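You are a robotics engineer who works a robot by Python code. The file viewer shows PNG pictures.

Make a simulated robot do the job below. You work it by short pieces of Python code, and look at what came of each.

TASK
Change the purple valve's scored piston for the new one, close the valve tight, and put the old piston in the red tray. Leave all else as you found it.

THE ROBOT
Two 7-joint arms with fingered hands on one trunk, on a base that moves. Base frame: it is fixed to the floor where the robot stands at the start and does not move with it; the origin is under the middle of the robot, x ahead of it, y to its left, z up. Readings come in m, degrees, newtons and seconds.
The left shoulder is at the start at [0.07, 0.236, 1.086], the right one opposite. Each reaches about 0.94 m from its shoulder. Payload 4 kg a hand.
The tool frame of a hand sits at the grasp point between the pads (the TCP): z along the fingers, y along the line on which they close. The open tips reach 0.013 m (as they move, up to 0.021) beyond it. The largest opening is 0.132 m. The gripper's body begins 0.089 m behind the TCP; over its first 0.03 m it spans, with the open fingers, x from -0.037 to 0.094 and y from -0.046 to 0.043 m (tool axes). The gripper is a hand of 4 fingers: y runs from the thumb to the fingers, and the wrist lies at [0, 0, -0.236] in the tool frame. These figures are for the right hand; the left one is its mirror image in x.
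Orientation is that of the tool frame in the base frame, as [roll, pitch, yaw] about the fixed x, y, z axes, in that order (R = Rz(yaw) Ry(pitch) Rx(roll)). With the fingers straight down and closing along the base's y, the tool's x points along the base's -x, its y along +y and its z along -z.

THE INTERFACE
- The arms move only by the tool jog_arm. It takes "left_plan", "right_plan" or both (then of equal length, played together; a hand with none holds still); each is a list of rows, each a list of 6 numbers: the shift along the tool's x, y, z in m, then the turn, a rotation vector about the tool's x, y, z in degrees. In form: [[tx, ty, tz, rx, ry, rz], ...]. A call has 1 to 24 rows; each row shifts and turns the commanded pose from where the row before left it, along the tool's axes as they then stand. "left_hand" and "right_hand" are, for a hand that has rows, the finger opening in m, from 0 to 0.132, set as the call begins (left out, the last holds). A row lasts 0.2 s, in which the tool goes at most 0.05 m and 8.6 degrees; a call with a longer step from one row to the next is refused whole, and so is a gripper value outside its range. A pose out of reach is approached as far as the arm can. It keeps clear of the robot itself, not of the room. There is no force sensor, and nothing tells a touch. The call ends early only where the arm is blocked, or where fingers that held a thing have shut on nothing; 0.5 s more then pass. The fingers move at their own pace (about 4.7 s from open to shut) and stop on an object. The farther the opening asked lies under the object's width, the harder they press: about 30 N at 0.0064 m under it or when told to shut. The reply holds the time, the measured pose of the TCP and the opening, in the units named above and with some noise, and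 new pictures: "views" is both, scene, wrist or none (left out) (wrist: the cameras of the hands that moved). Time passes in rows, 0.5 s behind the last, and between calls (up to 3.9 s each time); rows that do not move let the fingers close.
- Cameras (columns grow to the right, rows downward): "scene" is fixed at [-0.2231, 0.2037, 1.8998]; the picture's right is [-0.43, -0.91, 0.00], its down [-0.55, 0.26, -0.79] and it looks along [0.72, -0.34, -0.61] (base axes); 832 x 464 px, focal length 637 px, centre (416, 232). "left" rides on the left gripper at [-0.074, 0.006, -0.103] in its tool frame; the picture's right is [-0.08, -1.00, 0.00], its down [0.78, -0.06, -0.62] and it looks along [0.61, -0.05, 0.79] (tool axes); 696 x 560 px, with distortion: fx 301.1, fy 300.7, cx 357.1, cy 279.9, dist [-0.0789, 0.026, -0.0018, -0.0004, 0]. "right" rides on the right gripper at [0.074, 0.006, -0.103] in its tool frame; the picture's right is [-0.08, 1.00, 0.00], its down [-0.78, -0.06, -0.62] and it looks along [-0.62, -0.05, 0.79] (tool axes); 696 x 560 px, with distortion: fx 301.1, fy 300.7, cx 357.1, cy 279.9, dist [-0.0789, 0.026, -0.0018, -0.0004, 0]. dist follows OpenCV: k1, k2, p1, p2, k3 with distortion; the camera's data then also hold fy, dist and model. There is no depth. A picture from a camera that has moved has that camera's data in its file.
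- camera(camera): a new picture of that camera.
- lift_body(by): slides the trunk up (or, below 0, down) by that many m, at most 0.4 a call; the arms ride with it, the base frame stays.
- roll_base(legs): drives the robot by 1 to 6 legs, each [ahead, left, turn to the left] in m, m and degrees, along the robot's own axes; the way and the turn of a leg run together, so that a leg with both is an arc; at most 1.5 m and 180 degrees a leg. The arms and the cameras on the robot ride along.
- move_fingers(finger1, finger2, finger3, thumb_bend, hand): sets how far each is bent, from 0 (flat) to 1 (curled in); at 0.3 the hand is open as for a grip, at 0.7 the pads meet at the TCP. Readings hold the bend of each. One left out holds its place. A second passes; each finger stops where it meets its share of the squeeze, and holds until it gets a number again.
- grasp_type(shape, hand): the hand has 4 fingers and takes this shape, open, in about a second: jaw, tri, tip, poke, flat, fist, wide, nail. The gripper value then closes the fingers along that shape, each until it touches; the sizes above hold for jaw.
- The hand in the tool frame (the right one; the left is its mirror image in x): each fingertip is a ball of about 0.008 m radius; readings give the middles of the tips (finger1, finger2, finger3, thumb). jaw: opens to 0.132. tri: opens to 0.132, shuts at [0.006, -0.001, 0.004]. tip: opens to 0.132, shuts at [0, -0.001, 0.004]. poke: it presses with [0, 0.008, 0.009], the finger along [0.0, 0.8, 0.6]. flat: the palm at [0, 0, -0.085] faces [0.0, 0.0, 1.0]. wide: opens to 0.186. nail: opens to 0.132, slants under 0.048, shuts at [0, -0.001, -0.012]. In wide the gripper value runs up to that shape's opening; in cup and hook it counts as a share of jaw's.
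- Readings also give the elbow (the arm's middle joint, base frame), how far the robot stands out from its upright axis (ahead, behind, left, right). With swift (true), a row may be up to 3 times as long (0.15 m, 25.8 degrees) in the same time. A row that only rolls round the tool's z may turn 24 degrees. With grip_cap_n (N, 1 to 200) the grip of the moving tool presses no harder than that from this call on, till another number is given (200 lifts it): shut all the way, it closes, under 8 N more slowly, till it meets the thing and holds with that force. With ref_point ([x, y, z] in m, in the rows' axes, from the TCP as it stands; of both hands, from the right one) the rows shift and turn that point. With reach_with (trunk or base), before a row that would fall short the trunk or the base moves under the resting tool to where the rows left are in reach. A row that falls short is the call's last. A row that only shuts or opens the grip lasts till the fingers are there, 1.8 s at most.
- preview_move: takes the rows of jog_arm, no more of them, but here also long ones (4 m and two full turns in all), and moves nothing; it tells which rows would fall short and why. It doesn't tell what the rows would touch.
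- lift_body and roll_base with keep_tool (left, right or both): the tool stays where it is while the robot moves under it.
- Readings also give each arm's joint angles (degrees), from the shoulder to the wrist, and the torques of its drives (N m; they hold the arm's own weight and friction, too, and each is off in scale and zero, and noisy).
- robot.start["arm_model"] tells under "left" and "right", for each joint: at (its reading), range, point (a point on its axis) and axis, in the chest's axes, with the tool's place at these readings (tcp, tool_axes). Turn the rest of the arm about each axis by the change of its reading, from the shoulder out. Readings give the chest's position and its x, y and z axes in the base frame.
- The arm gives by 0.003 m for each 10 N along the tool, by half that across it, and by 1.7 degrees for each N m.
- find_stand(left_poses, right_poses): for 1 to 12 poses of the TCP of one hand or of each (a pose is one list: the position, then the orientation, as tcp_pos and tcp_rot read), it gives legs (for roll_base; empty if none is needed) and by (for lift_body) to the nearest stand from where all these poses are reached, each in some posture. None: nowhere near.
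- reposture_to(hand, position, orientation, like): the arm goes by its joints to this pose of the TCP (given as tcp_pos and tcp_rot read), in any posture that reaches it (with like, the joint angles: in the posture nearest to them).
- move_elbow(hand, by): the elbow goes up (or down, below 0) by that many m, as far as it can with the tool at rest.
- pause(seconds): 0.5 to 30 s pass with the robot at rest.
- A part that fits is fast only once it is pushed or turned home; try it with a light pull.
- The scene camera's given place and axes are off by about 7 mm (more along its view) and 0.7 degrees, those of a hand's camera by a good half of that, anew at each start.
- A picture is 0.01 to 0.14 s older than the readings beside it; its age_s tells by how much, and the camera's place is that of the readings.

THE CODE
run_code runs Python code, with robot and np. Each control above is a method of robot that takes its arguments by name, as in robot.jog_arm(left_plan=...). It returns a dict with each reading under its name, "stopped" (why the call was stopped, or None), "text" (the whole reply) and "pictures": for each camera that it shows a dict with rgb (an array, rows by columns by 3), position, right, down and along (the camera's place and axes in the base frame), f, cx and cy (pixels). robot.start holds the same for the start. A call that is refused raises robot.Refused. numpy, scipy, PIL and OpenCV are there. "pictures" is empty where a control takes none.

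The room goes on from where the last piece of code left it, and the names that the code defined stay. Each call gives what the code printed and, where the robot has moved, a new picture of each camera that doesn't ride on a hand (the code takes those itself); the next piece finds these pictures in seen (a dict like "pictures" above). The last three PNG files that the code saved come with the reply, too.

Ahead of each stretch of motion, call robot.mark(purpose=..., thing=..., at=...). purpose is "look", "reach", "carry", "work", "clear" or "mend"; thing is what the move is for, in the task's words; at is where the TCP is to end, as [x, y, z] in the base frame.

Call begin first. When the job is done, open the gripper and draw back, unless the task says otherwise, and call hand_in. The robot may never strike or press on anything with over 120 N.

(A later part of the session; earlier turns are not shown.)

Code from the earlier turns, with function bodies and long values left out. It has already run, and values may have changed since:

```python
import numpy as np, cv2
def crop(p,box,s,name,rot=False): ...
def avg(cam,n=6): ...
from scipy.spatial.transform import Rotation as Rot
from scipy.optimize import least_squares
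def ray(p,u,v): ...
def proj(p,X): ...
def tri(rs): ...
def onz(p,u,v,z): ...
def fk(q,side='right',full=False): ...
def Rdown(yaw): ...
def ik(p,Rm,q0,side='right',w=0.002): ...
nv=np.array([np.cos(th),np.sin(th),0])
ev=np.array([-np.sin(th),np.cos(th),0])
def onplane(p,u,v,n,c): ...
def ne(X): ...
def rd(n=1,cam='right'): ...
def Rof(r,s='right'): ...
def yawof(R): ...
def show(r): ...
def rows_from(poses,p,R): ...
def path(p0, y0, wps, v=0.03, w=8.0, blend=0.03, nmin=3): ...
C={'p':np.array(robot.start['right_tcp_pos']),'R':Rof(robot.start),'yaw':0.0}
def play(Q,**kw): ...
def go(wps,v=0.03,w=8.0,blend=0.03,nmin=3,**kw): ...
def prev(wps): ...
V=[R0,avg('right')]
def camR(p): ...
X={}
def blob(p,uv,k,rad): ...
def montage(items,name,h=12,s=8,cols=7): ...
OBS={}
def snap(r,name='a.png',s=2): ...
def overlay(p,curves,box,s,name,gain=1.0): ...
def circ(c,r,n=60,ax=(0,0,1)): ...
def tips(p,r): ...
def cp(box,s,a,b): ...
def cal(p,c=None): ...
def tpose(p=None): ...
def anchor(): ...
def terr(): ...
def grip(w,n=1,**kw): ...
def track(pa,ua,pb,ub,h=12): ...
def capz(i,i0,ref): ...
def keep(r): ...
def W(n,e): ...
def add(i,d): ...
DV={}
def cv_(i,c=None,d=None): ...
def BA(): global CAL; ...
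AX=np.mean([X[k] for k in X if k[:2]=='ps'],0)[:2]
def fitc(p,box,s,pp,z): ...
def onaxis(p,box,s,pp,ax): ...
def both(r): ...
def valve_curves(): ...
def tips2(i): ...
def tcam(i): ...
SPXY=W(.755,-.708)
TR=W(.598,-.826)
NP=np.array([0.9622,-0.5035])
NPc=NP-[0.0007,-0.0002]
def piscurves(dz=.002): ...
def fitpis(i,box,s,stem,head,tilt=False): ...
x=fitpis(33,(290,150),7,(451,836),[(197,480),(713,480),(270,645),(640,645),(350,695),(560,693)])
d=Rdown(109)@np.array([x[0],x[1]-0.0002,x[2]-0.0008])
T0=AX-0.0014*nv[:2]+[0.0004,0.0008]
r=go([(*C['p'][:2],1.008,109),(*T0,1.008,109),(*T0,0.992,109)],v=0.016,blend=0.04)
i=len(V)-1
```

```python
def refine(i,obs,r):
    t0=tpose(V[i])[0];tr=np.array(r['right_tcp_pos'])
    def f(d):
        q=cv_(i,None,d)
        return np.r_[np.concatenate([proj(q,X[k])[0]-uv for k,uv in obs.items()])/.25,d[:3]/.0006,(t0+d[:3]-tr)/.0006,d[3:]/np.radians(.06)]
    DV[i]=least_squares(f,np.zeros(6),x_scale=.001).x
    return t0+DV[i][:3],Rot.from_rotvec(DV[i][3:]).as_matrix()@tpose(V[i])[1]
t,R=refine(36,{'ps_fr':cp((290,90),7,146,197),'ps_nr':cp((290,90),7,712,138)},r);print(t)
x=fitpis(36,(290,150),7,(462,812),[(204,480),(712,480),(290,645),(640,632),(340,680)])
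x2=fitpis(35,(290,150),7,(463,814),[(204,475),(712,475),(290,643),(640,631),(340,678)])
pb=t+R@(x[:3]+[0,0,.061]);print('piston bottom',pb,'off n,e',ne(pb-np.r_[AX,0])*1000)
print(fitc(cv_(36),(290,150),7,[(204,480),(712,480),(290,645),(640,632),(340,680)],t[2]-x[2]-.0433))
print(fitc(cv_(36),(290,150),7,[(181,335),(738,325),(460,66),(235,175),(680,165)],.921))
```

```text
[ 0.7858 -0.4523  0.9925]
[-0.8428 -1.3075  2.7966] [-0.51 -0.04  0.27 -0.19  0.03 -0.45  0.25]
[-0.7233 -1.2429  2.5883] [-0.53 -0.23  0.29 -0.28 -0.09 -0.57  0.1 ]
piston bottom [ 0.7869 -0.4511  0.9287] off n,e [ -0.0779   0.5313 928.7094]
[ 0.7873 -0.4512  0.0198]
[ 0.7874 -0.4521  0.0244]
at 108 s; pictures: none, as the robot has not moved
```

```python
T1=C['p'][:2]-0.0006*ev[:2]
r=go([(*T1,0.988,109),(*T1,0.976,109)],v=0.004,blend=0.002);show(r);print(both(r));snap(r)
overlay(tcam(len(V)-1),piscurves(.001),(290,150,430,300),7,'b.png',1.3)
```

```text
rows 6 err [-1.4859 -0.9526  0.4   ] [0.09 0.03 0.1 ]
stopped None
t 109.0
right_tcp_pos [0.7849, -0.4528, 0.9764]
right_tcp_rot [180.0, 0.1, -70.9]
right_width 0.0124
right_bend [0.25, 0.69, 0.25, 0.66]
right_fingertips [[0.0237, 0.0796, 0.0035], [-0.0002, 0.0095, 0.0043], [-0.0238, 0.079, 0.004], [-0.0003, -0.0139, 0.0035]]
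right_joint angles [-27.4, 129.0, 36.4, 137.6, -65.1, 23.8, -19.0]
right_joint torques [11.75, 8.23, 5.87, -2.25, 0.08, 0.11, -0.02]
right_elbow [0.675, -0.7056, 1.384]
chest position [0.35, -0.2863, 1.1861]
robot x, y, heading [0.3487, -0.2855, 15.9]
[ 0.7845 -0.4528  0.9771]
view 37
at 109 s; pictures: scene, a.png, b.png
```

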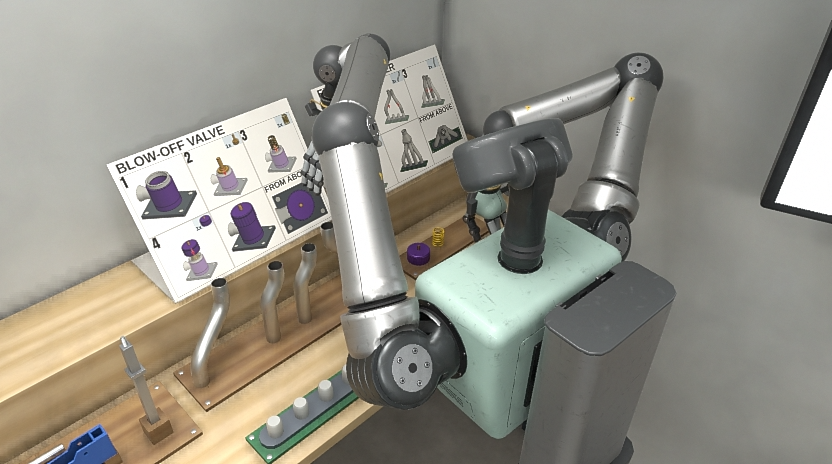

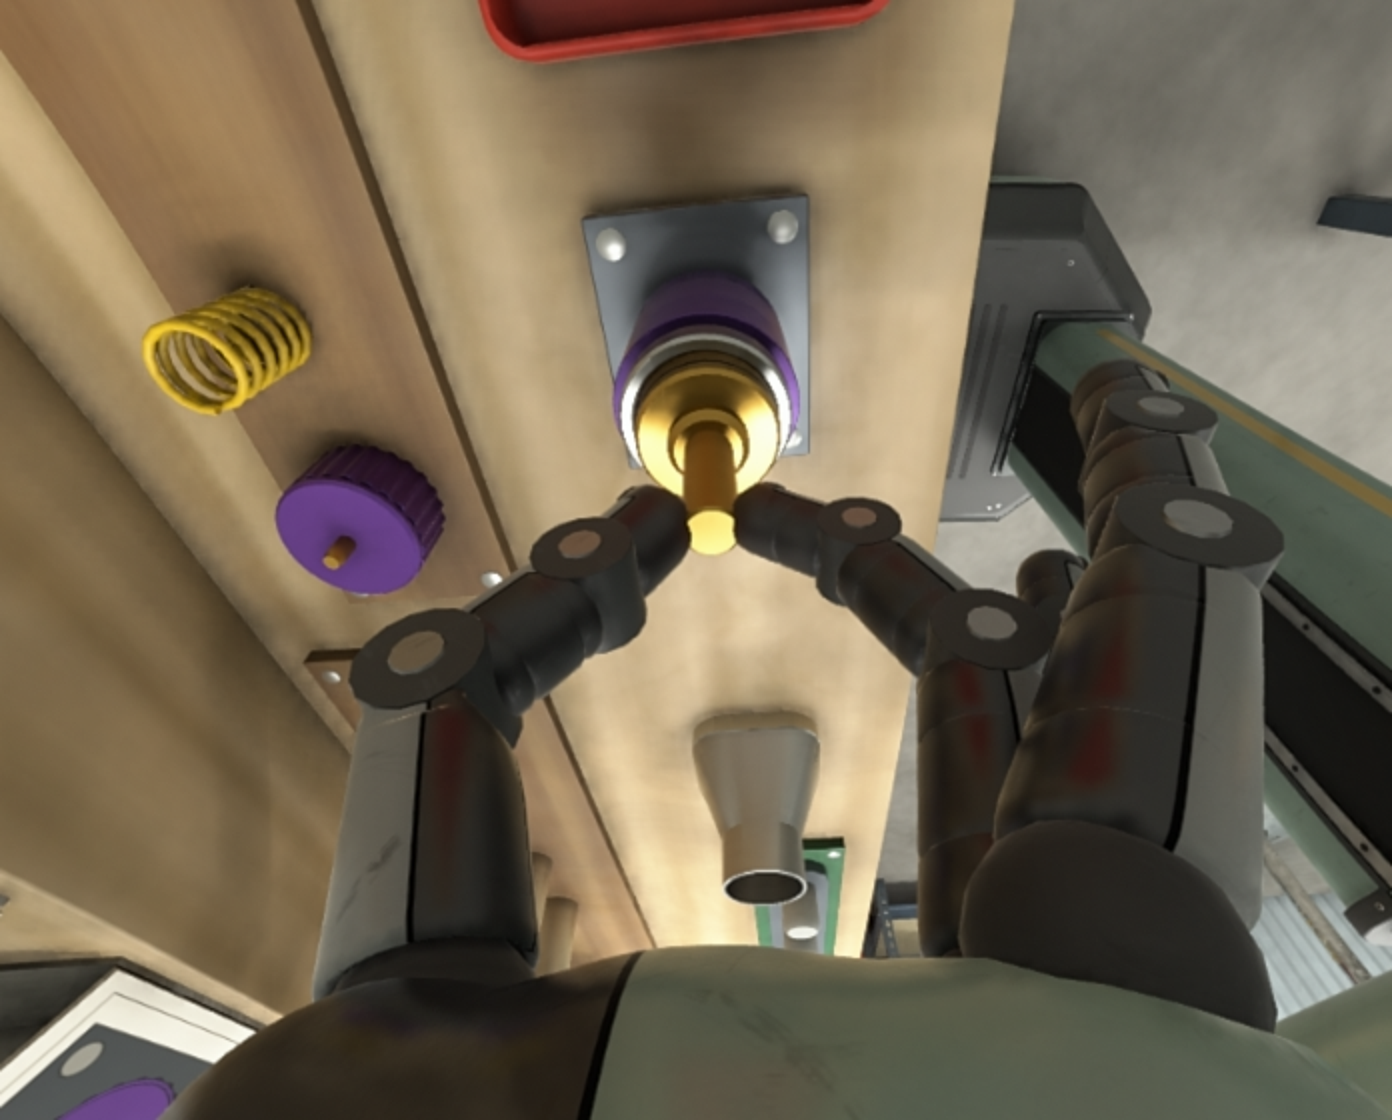

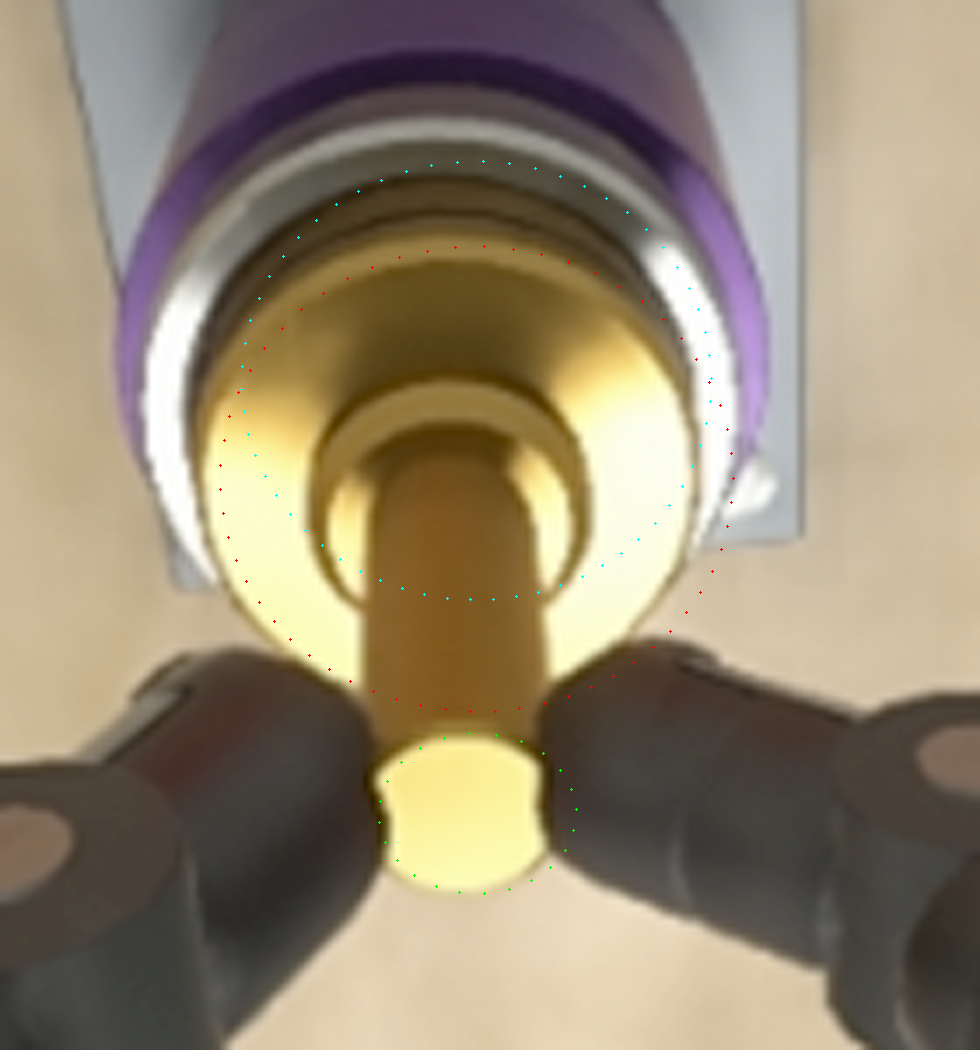

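```python
T2=C['p'][:2]+0.0012*nv[:2]
r=go([(*T2,0.968,109),(*T2,0.931,109)],v=0.006,blend=0.003);show(r);print(both(r));snap(r)
i=len(V)-1
overlay(cv_(i),valve_curves()+[circ([*AX,.931],.006,24)],(250,110,470,330),5,'b.png',1.3)
```

```text
rows 10 err [ 0.2798 -0.9441  1.5   ] [ 0.13 -0.06  0.1 ]
stopped None
t 111.3
right_tcp_pos [0.7878, -0.4524, 0.9325]
right_tcp_rot [-179.9, 0.1, -70.9]
right_width 0.013
right_bend [0.25, 0.69, 0.26, 0.66]
right_fingertips [[0.0237, 0.0796, 0.0035], [-0.0002, 0.0095, 0.0043], [-0.0228, 0.0784, 0.0047], [-0.0003, -0.0139, 0.0035]]
right_joint angles [-34.1, 129.7, 33.9, 137.4, -61.2, 15.9, -18.9]
right_joint torques [11.96, 6.56, 4.92, -1.41, 0.04, 0.06, -0.09]
right_elbow [0.6947, -0.6991, 1.367]
chest position [0.3496, -0.286, 1.1862]
robot x, y, heading [0.3487, -0.2855, 15.9]
[ 0.788  -0.4524  0.9325]
view 38
at 111 s; pictures: scene, a.png, b.png
```

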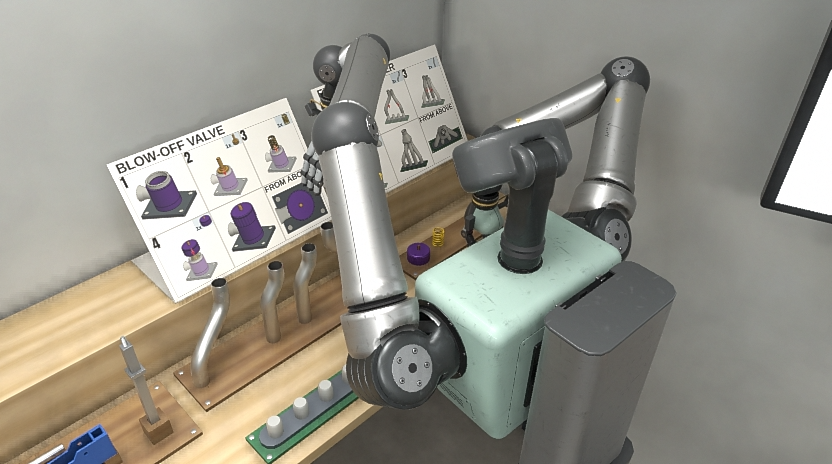

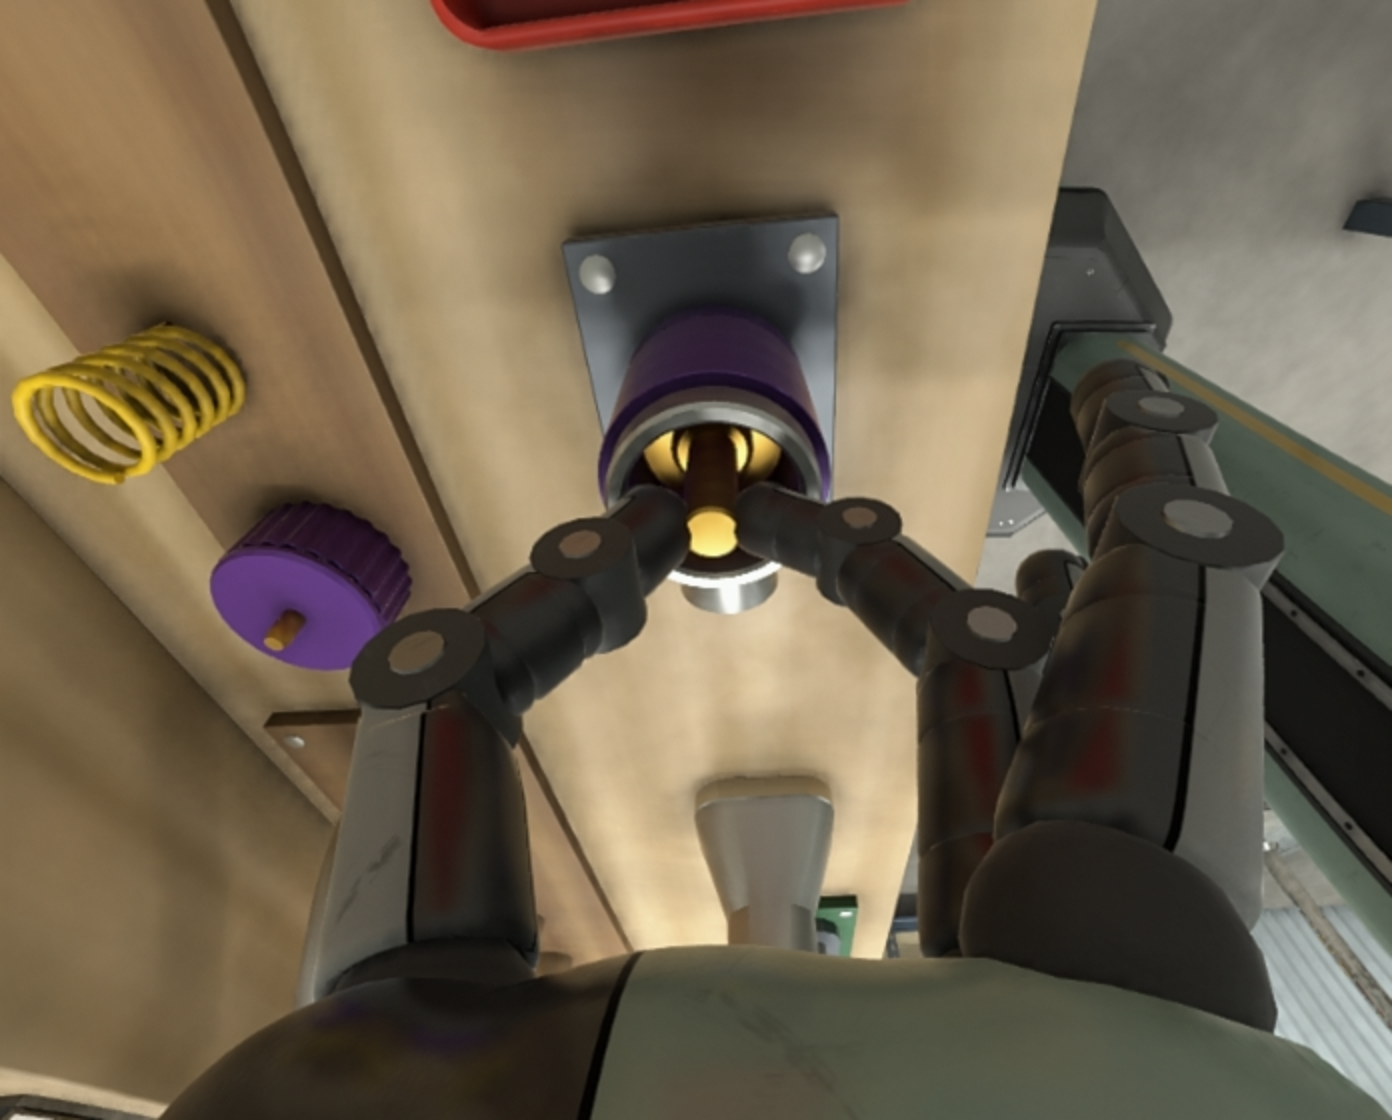

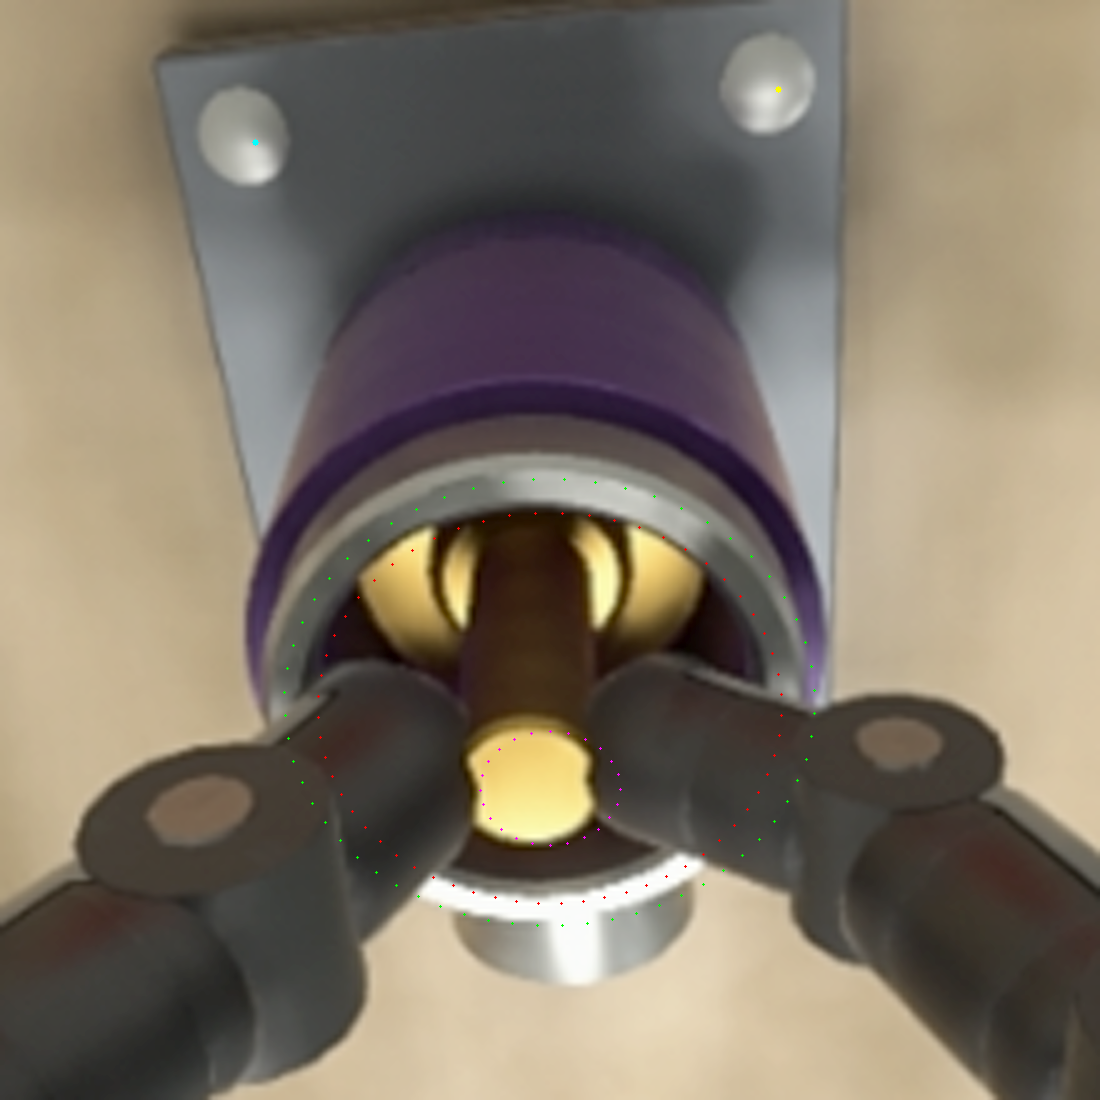

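```python
robot.mark(purpose='clear',thing="new piston",at=[*AX,0.95])
r=go([(*T2,0.9325,109)],nmin=3,right_hand=0.019);print(r['right_width'],r['right_fingertips']);i0=keep(r)
assert r['right_width']>0.0155
robot.mark(purpose='reach',thing="valve's spring",at=[*SPXY,0.906])
SPc=np.array([0.9451,-0.4223])+[0.0002,0.0]
Q=path(C['p'],C['yaw'],[(*T2,0.975,109),(*SPc,0.975,109),(*SPc,0.9065,109)],v=0.02,blend=0.03)
r=play(Q,right_hand=0.042);show(r);terr();print(both(r));snap(r)
i=len(V)-1
a=np.hstack([V[j]['rgb'][170:310,300:420] for j in (22,26,i)]);crop(a,(0,0,360,140),5,'b.png')
a=np.hstack([V[j]['rgb'][170:310,290:430] for j in (28,i0)]);crop(a,(0,0,280,140),6,'c.png')
```

```text
rows 3 err [ 1.9798 -1.3441  0.7   ] [0.09 0.03 0.1 ]
0.0187 [[0.0237, 0.0796, 0.0035], [-0.0001, 0.014, 0.0042], [-0.0229, 0.079, 0.0041], [-0.0003, -0.0173, 0.0019]]
stopped None
t 116.2
right_tcp_pos [0.9451, -0.4217, 0.9067]
right_tcp_rot [180.0, 0.1, -70.9]
right_width 0.0412
right_bend [0.0, 0.58, 0.02, 0.57]
right_fingertips [[0.0227, 0.1031, -0.0122], [-0.0002, 0.0281, 0.0047], [-0.0234, 0.1014, -0.0101], [0.0004, -0.0308, 0.0043]]
right_joint angles [-51.3, 142.5, 36.9, 103.3, -57.1, 22.8, -34.9]
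right_joint torques [19.73, 4.15, 6.59, -2.02, 0.04, 0.03, -0.02]
right_elbow [0.7626, -0.6144, 1.3441]
chest position [0.3504, -0.2849, 1.1869]
robot x, y, heading [0.3487, -0.2855, 15.9]
cam-derived tcp [ 0.9443 -0.4225  0.9073] err mm [-1.  -0.2  0.8] deg [-0.07  0.04  0.07]
[ 0.9447 -0.4221  0.907 ]
view 40
at 116 s; pictures: scene, a.png, b.png, c.png
```

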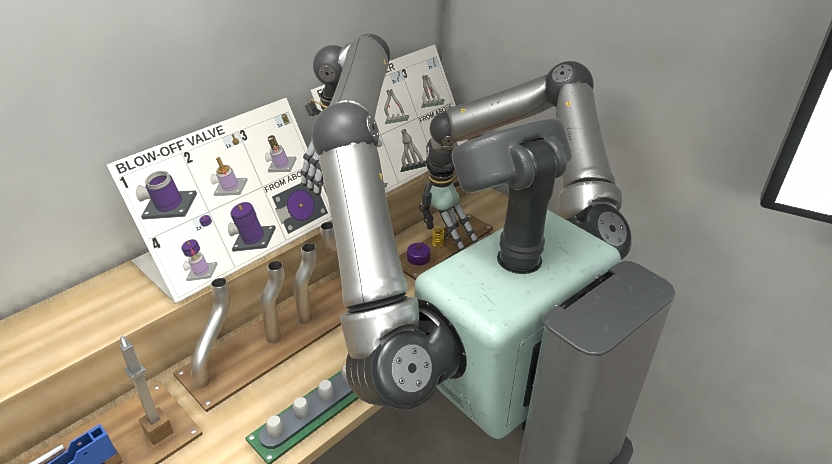

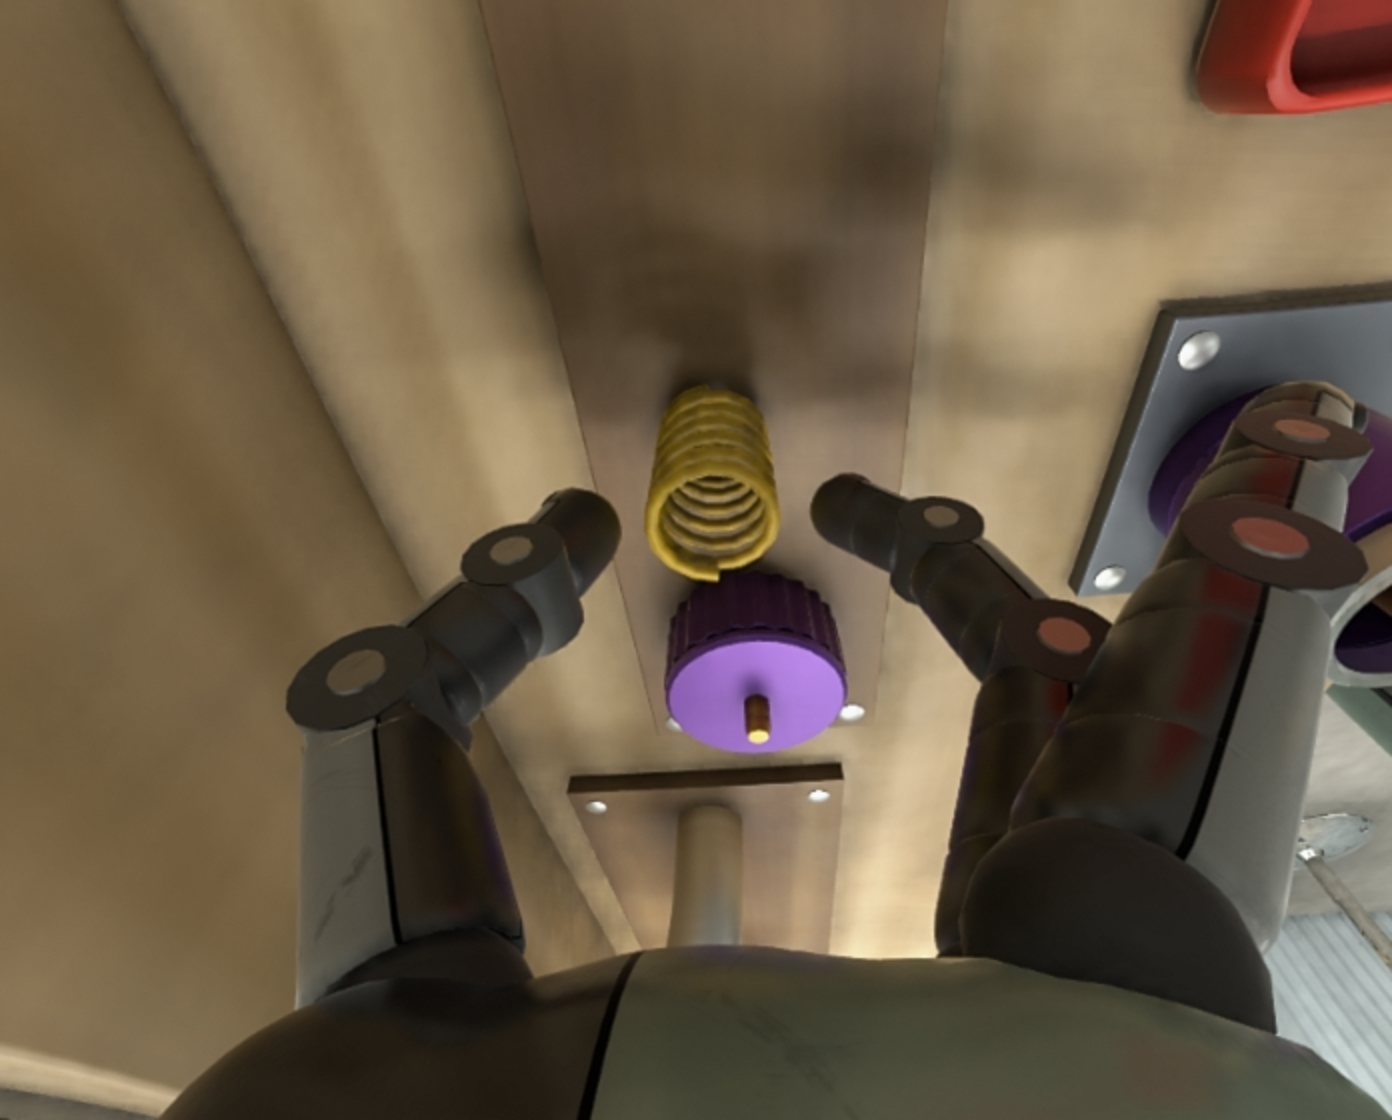

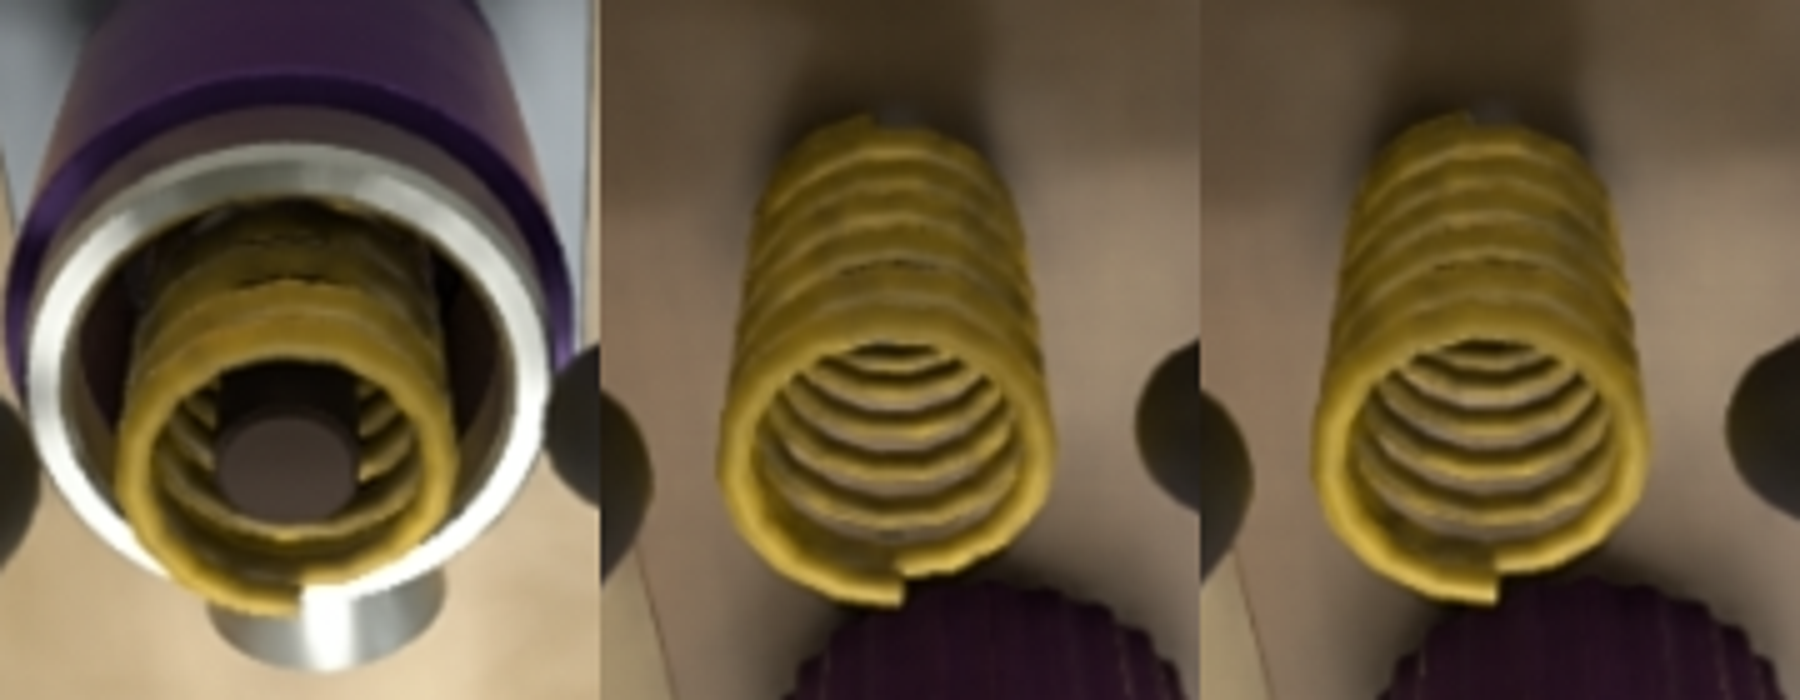

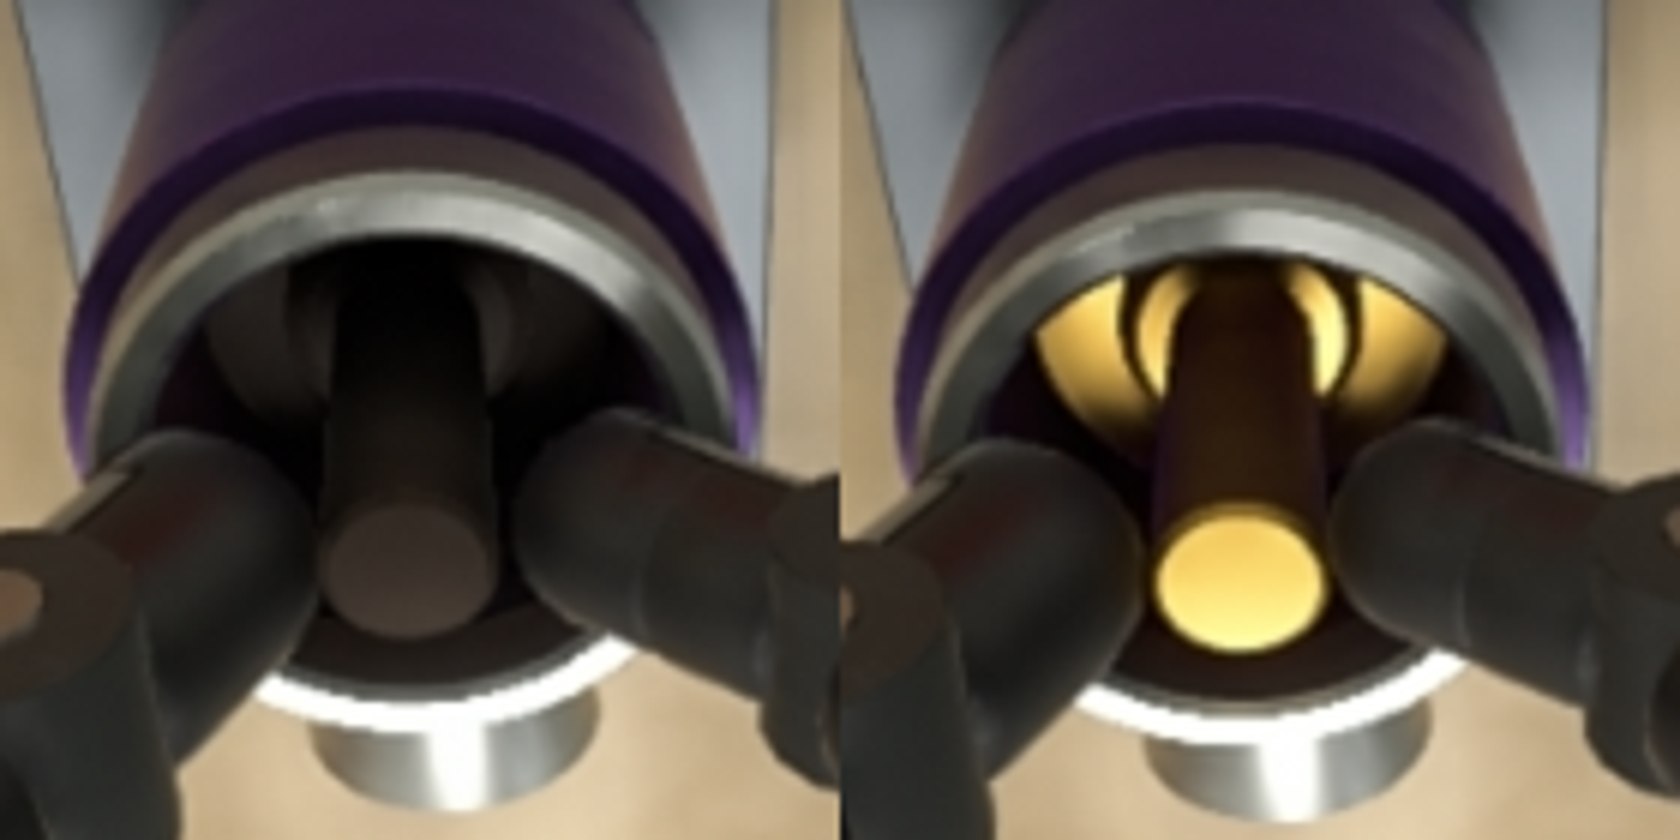

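```python
r=go([(*(C['p'][:2]+0.0006*nv[:2]),0.9054,109)],nmin=6,right_hand=0.0,grip_cap_n=10);show(r);print(both(r));snap(r)
i=len(V)-1
a=np.hstack([V[j]['rgb'][170:310,300:420] for j in (24,i)]);crop(a,(0,0,240,140),6,'b.png')
```

```text
rows 6 err [-0.5672 -0.4957  0.5   ] [0.09 0.03 0.1 ]
stopped None
t 118.6
right_tcp_pos [0.9453, -0.4226, 0.9059]
right_tcp_rot [180.0, 0.1, -70.9]
right_width 0.0244
right_bend [0.21, 0.63, 0.25, 0.62]
right_fingertips [[0.0231, 0.0831, 0.0018], [-0.0001, 0.0184, 0.0058], [-0.0224, 0.0791, 0.0032], [0.0003, -0.0223, 0.0034]]
right_joint angles [-51.5, 142.6, 36.9, 103.1, -57.0, 22.8, -35.0]
right_joint torques [18.11, 4.81, 5.6, -2.35, -0.09, 0.03, -0.06]
right_elbow [0.7608, -0.6171, 1.3454]
chest position [0.35, -0.2848, 1.187]
robot x, y, heading [0.3487, -0.2855, 15.9]
[ 0.9451 -0.4223  0.906 ]
view 41
at 119 s; pictures: scene, a.png, b.png
```

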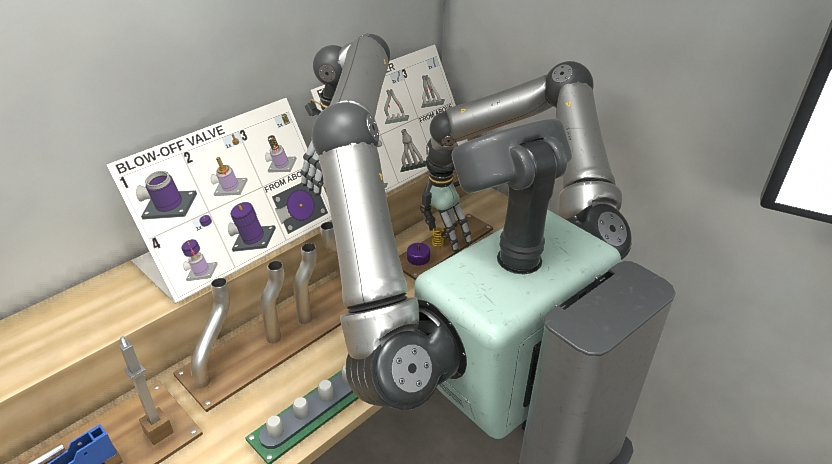

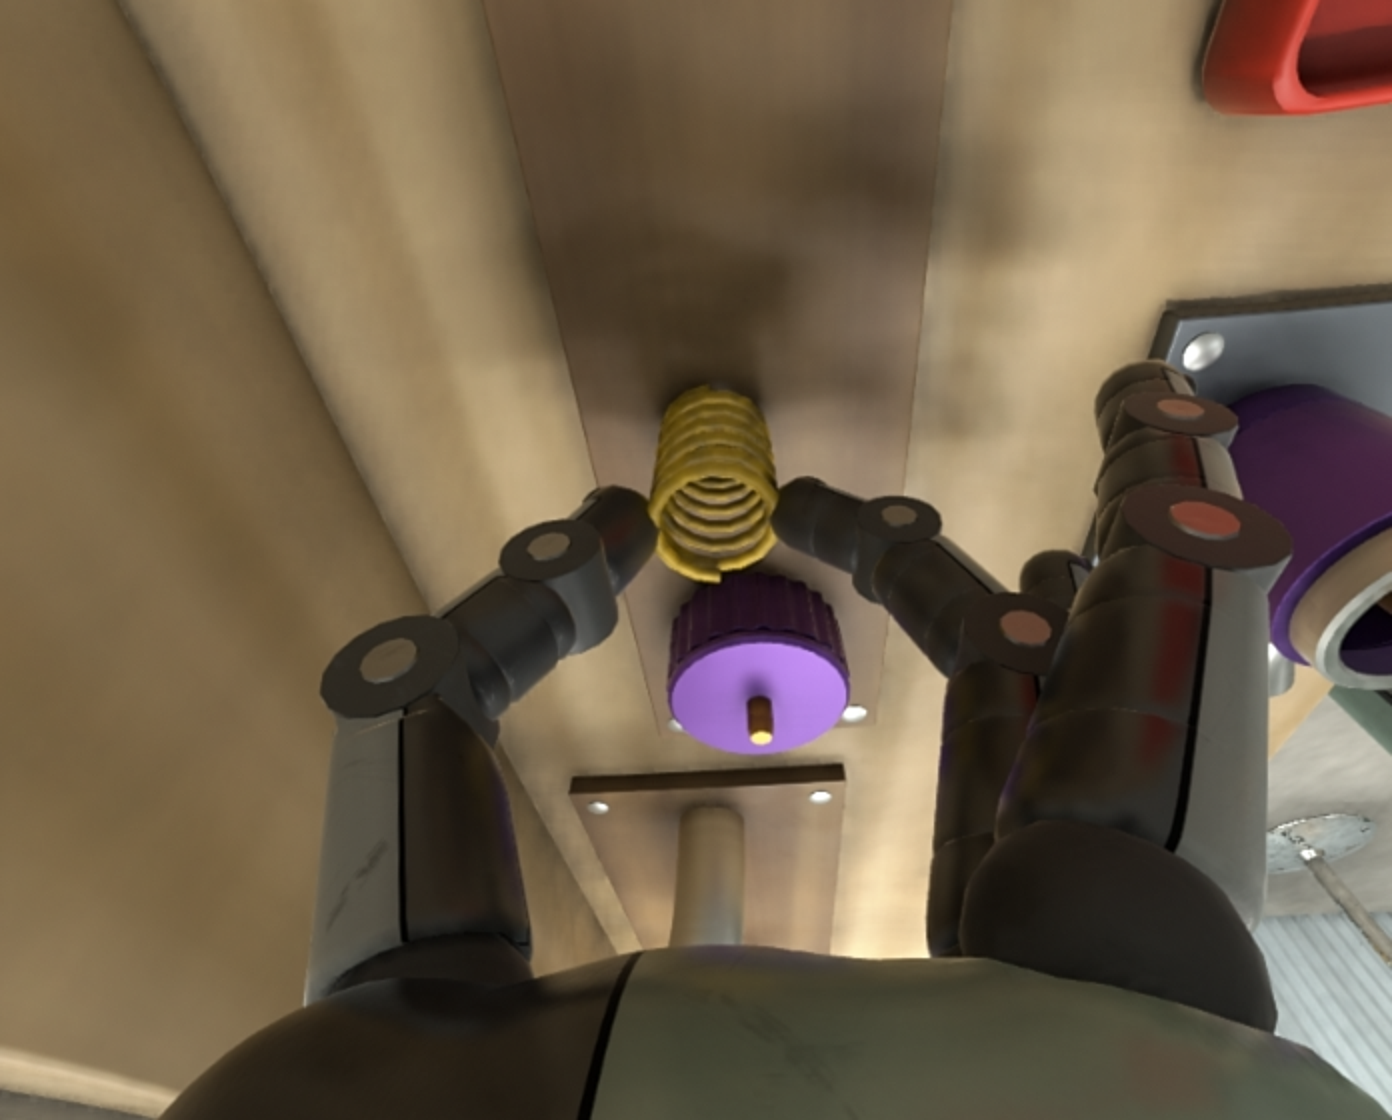

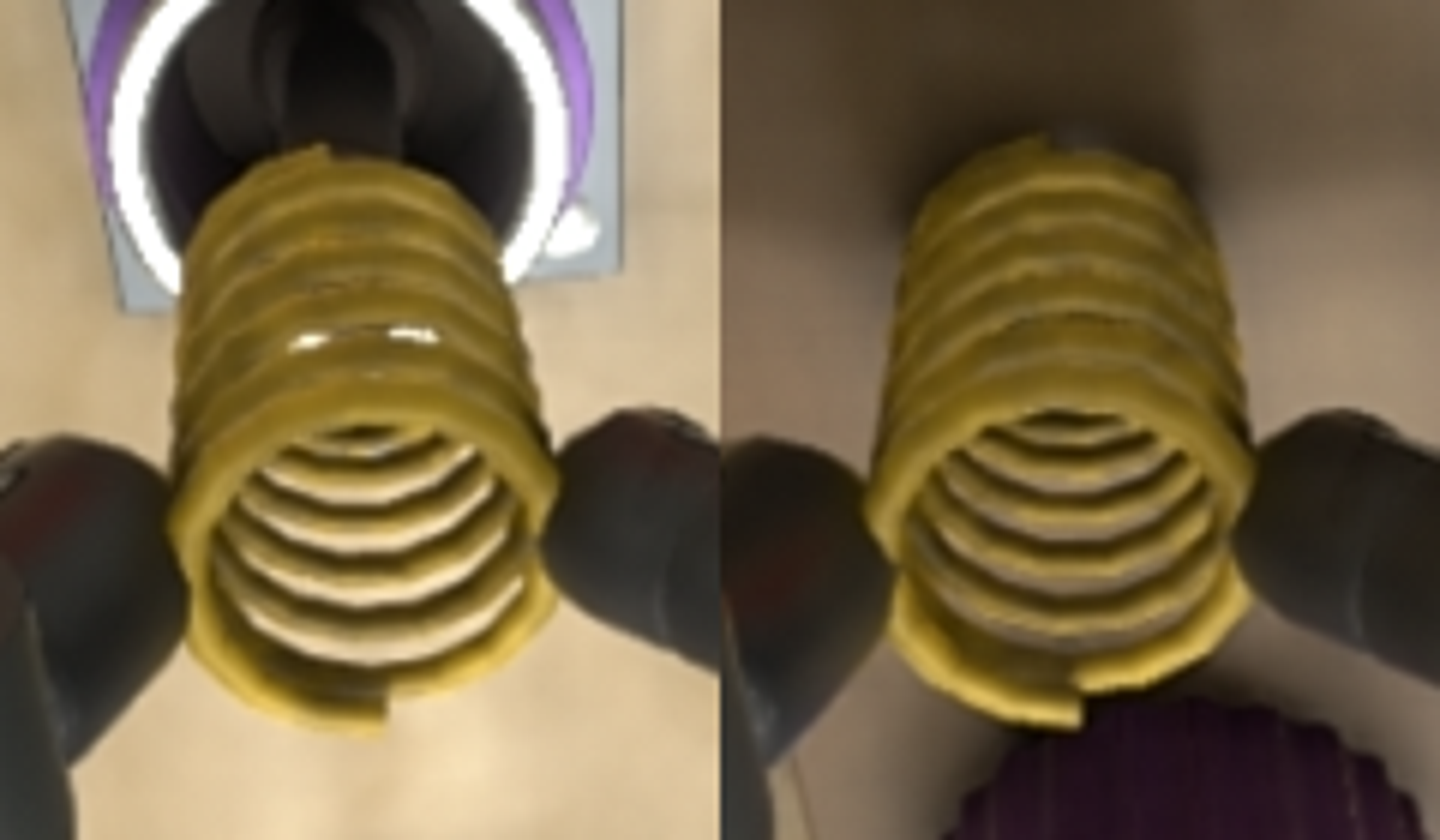

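```python
robot.mark(purpose='carry',thing="valve's spring",at=[*AX,0.936])
T3=AX+[0.0003,0.0006]
r=go([(*C['p'][:2],1.003,109),(*T3,1.003,109),(*T3,0.986,109)],v=0.018,blend=0.04);show(r);terr();print(both(r));snap(r)
i=len(V)-1
overlay(cv_(i),valve_curves(),(290,90,430,300),6,'c.png',1.3)
a=np.hstack([V[j]['rgb'][170:310,300:420] for j in (41,i)]);crop(a,(0,0,240,140),6,'b.png')
```

```text
rows 16 err [-1.7135 -0.9765  2.6   ] [0.09 0.03 0.1 ]
stopped None
t 122.3
right_tcp_pos [0.7857, -0.452, 0.9886]
right_tcp_rot [180.0, 0.1, -70.9]
right_width 0.0243
right_bend [0.26, 0.63, 0.27, 0.62]
right_fingertips [[0.0228, 0.078, 0.0045], [-0.0001, 0.0184, 0.0058], [-0.0232, 0.0769, 0.0042], [0.0003, -0.0223, 0.0034]]
right_joint angles [-30.4, 126.2, 43.1, 137.0, -70.6, 24.9, -19.6]
right_joint torques [11.85, 7.52, 6.09, -2.18, 0.16, 0.07, 0.0]
right_elbow [0.6759, -0.7153, 1.3662]
chest position [0.3503, -0.2862, 1.1871]
robot x, y, heading [0.3487, -0.2855, 15.9]
cam-derived tcp [ 0.7861 -0.4522  0.9865] err mm [-1.3 -1.2  0.5] deg [ 0.03 -0.01  0.03]
[ 0.7859 -0.4521  0.9876]
view 42
at 122 s; pictures: scene, a.png, c.png, b.png
```

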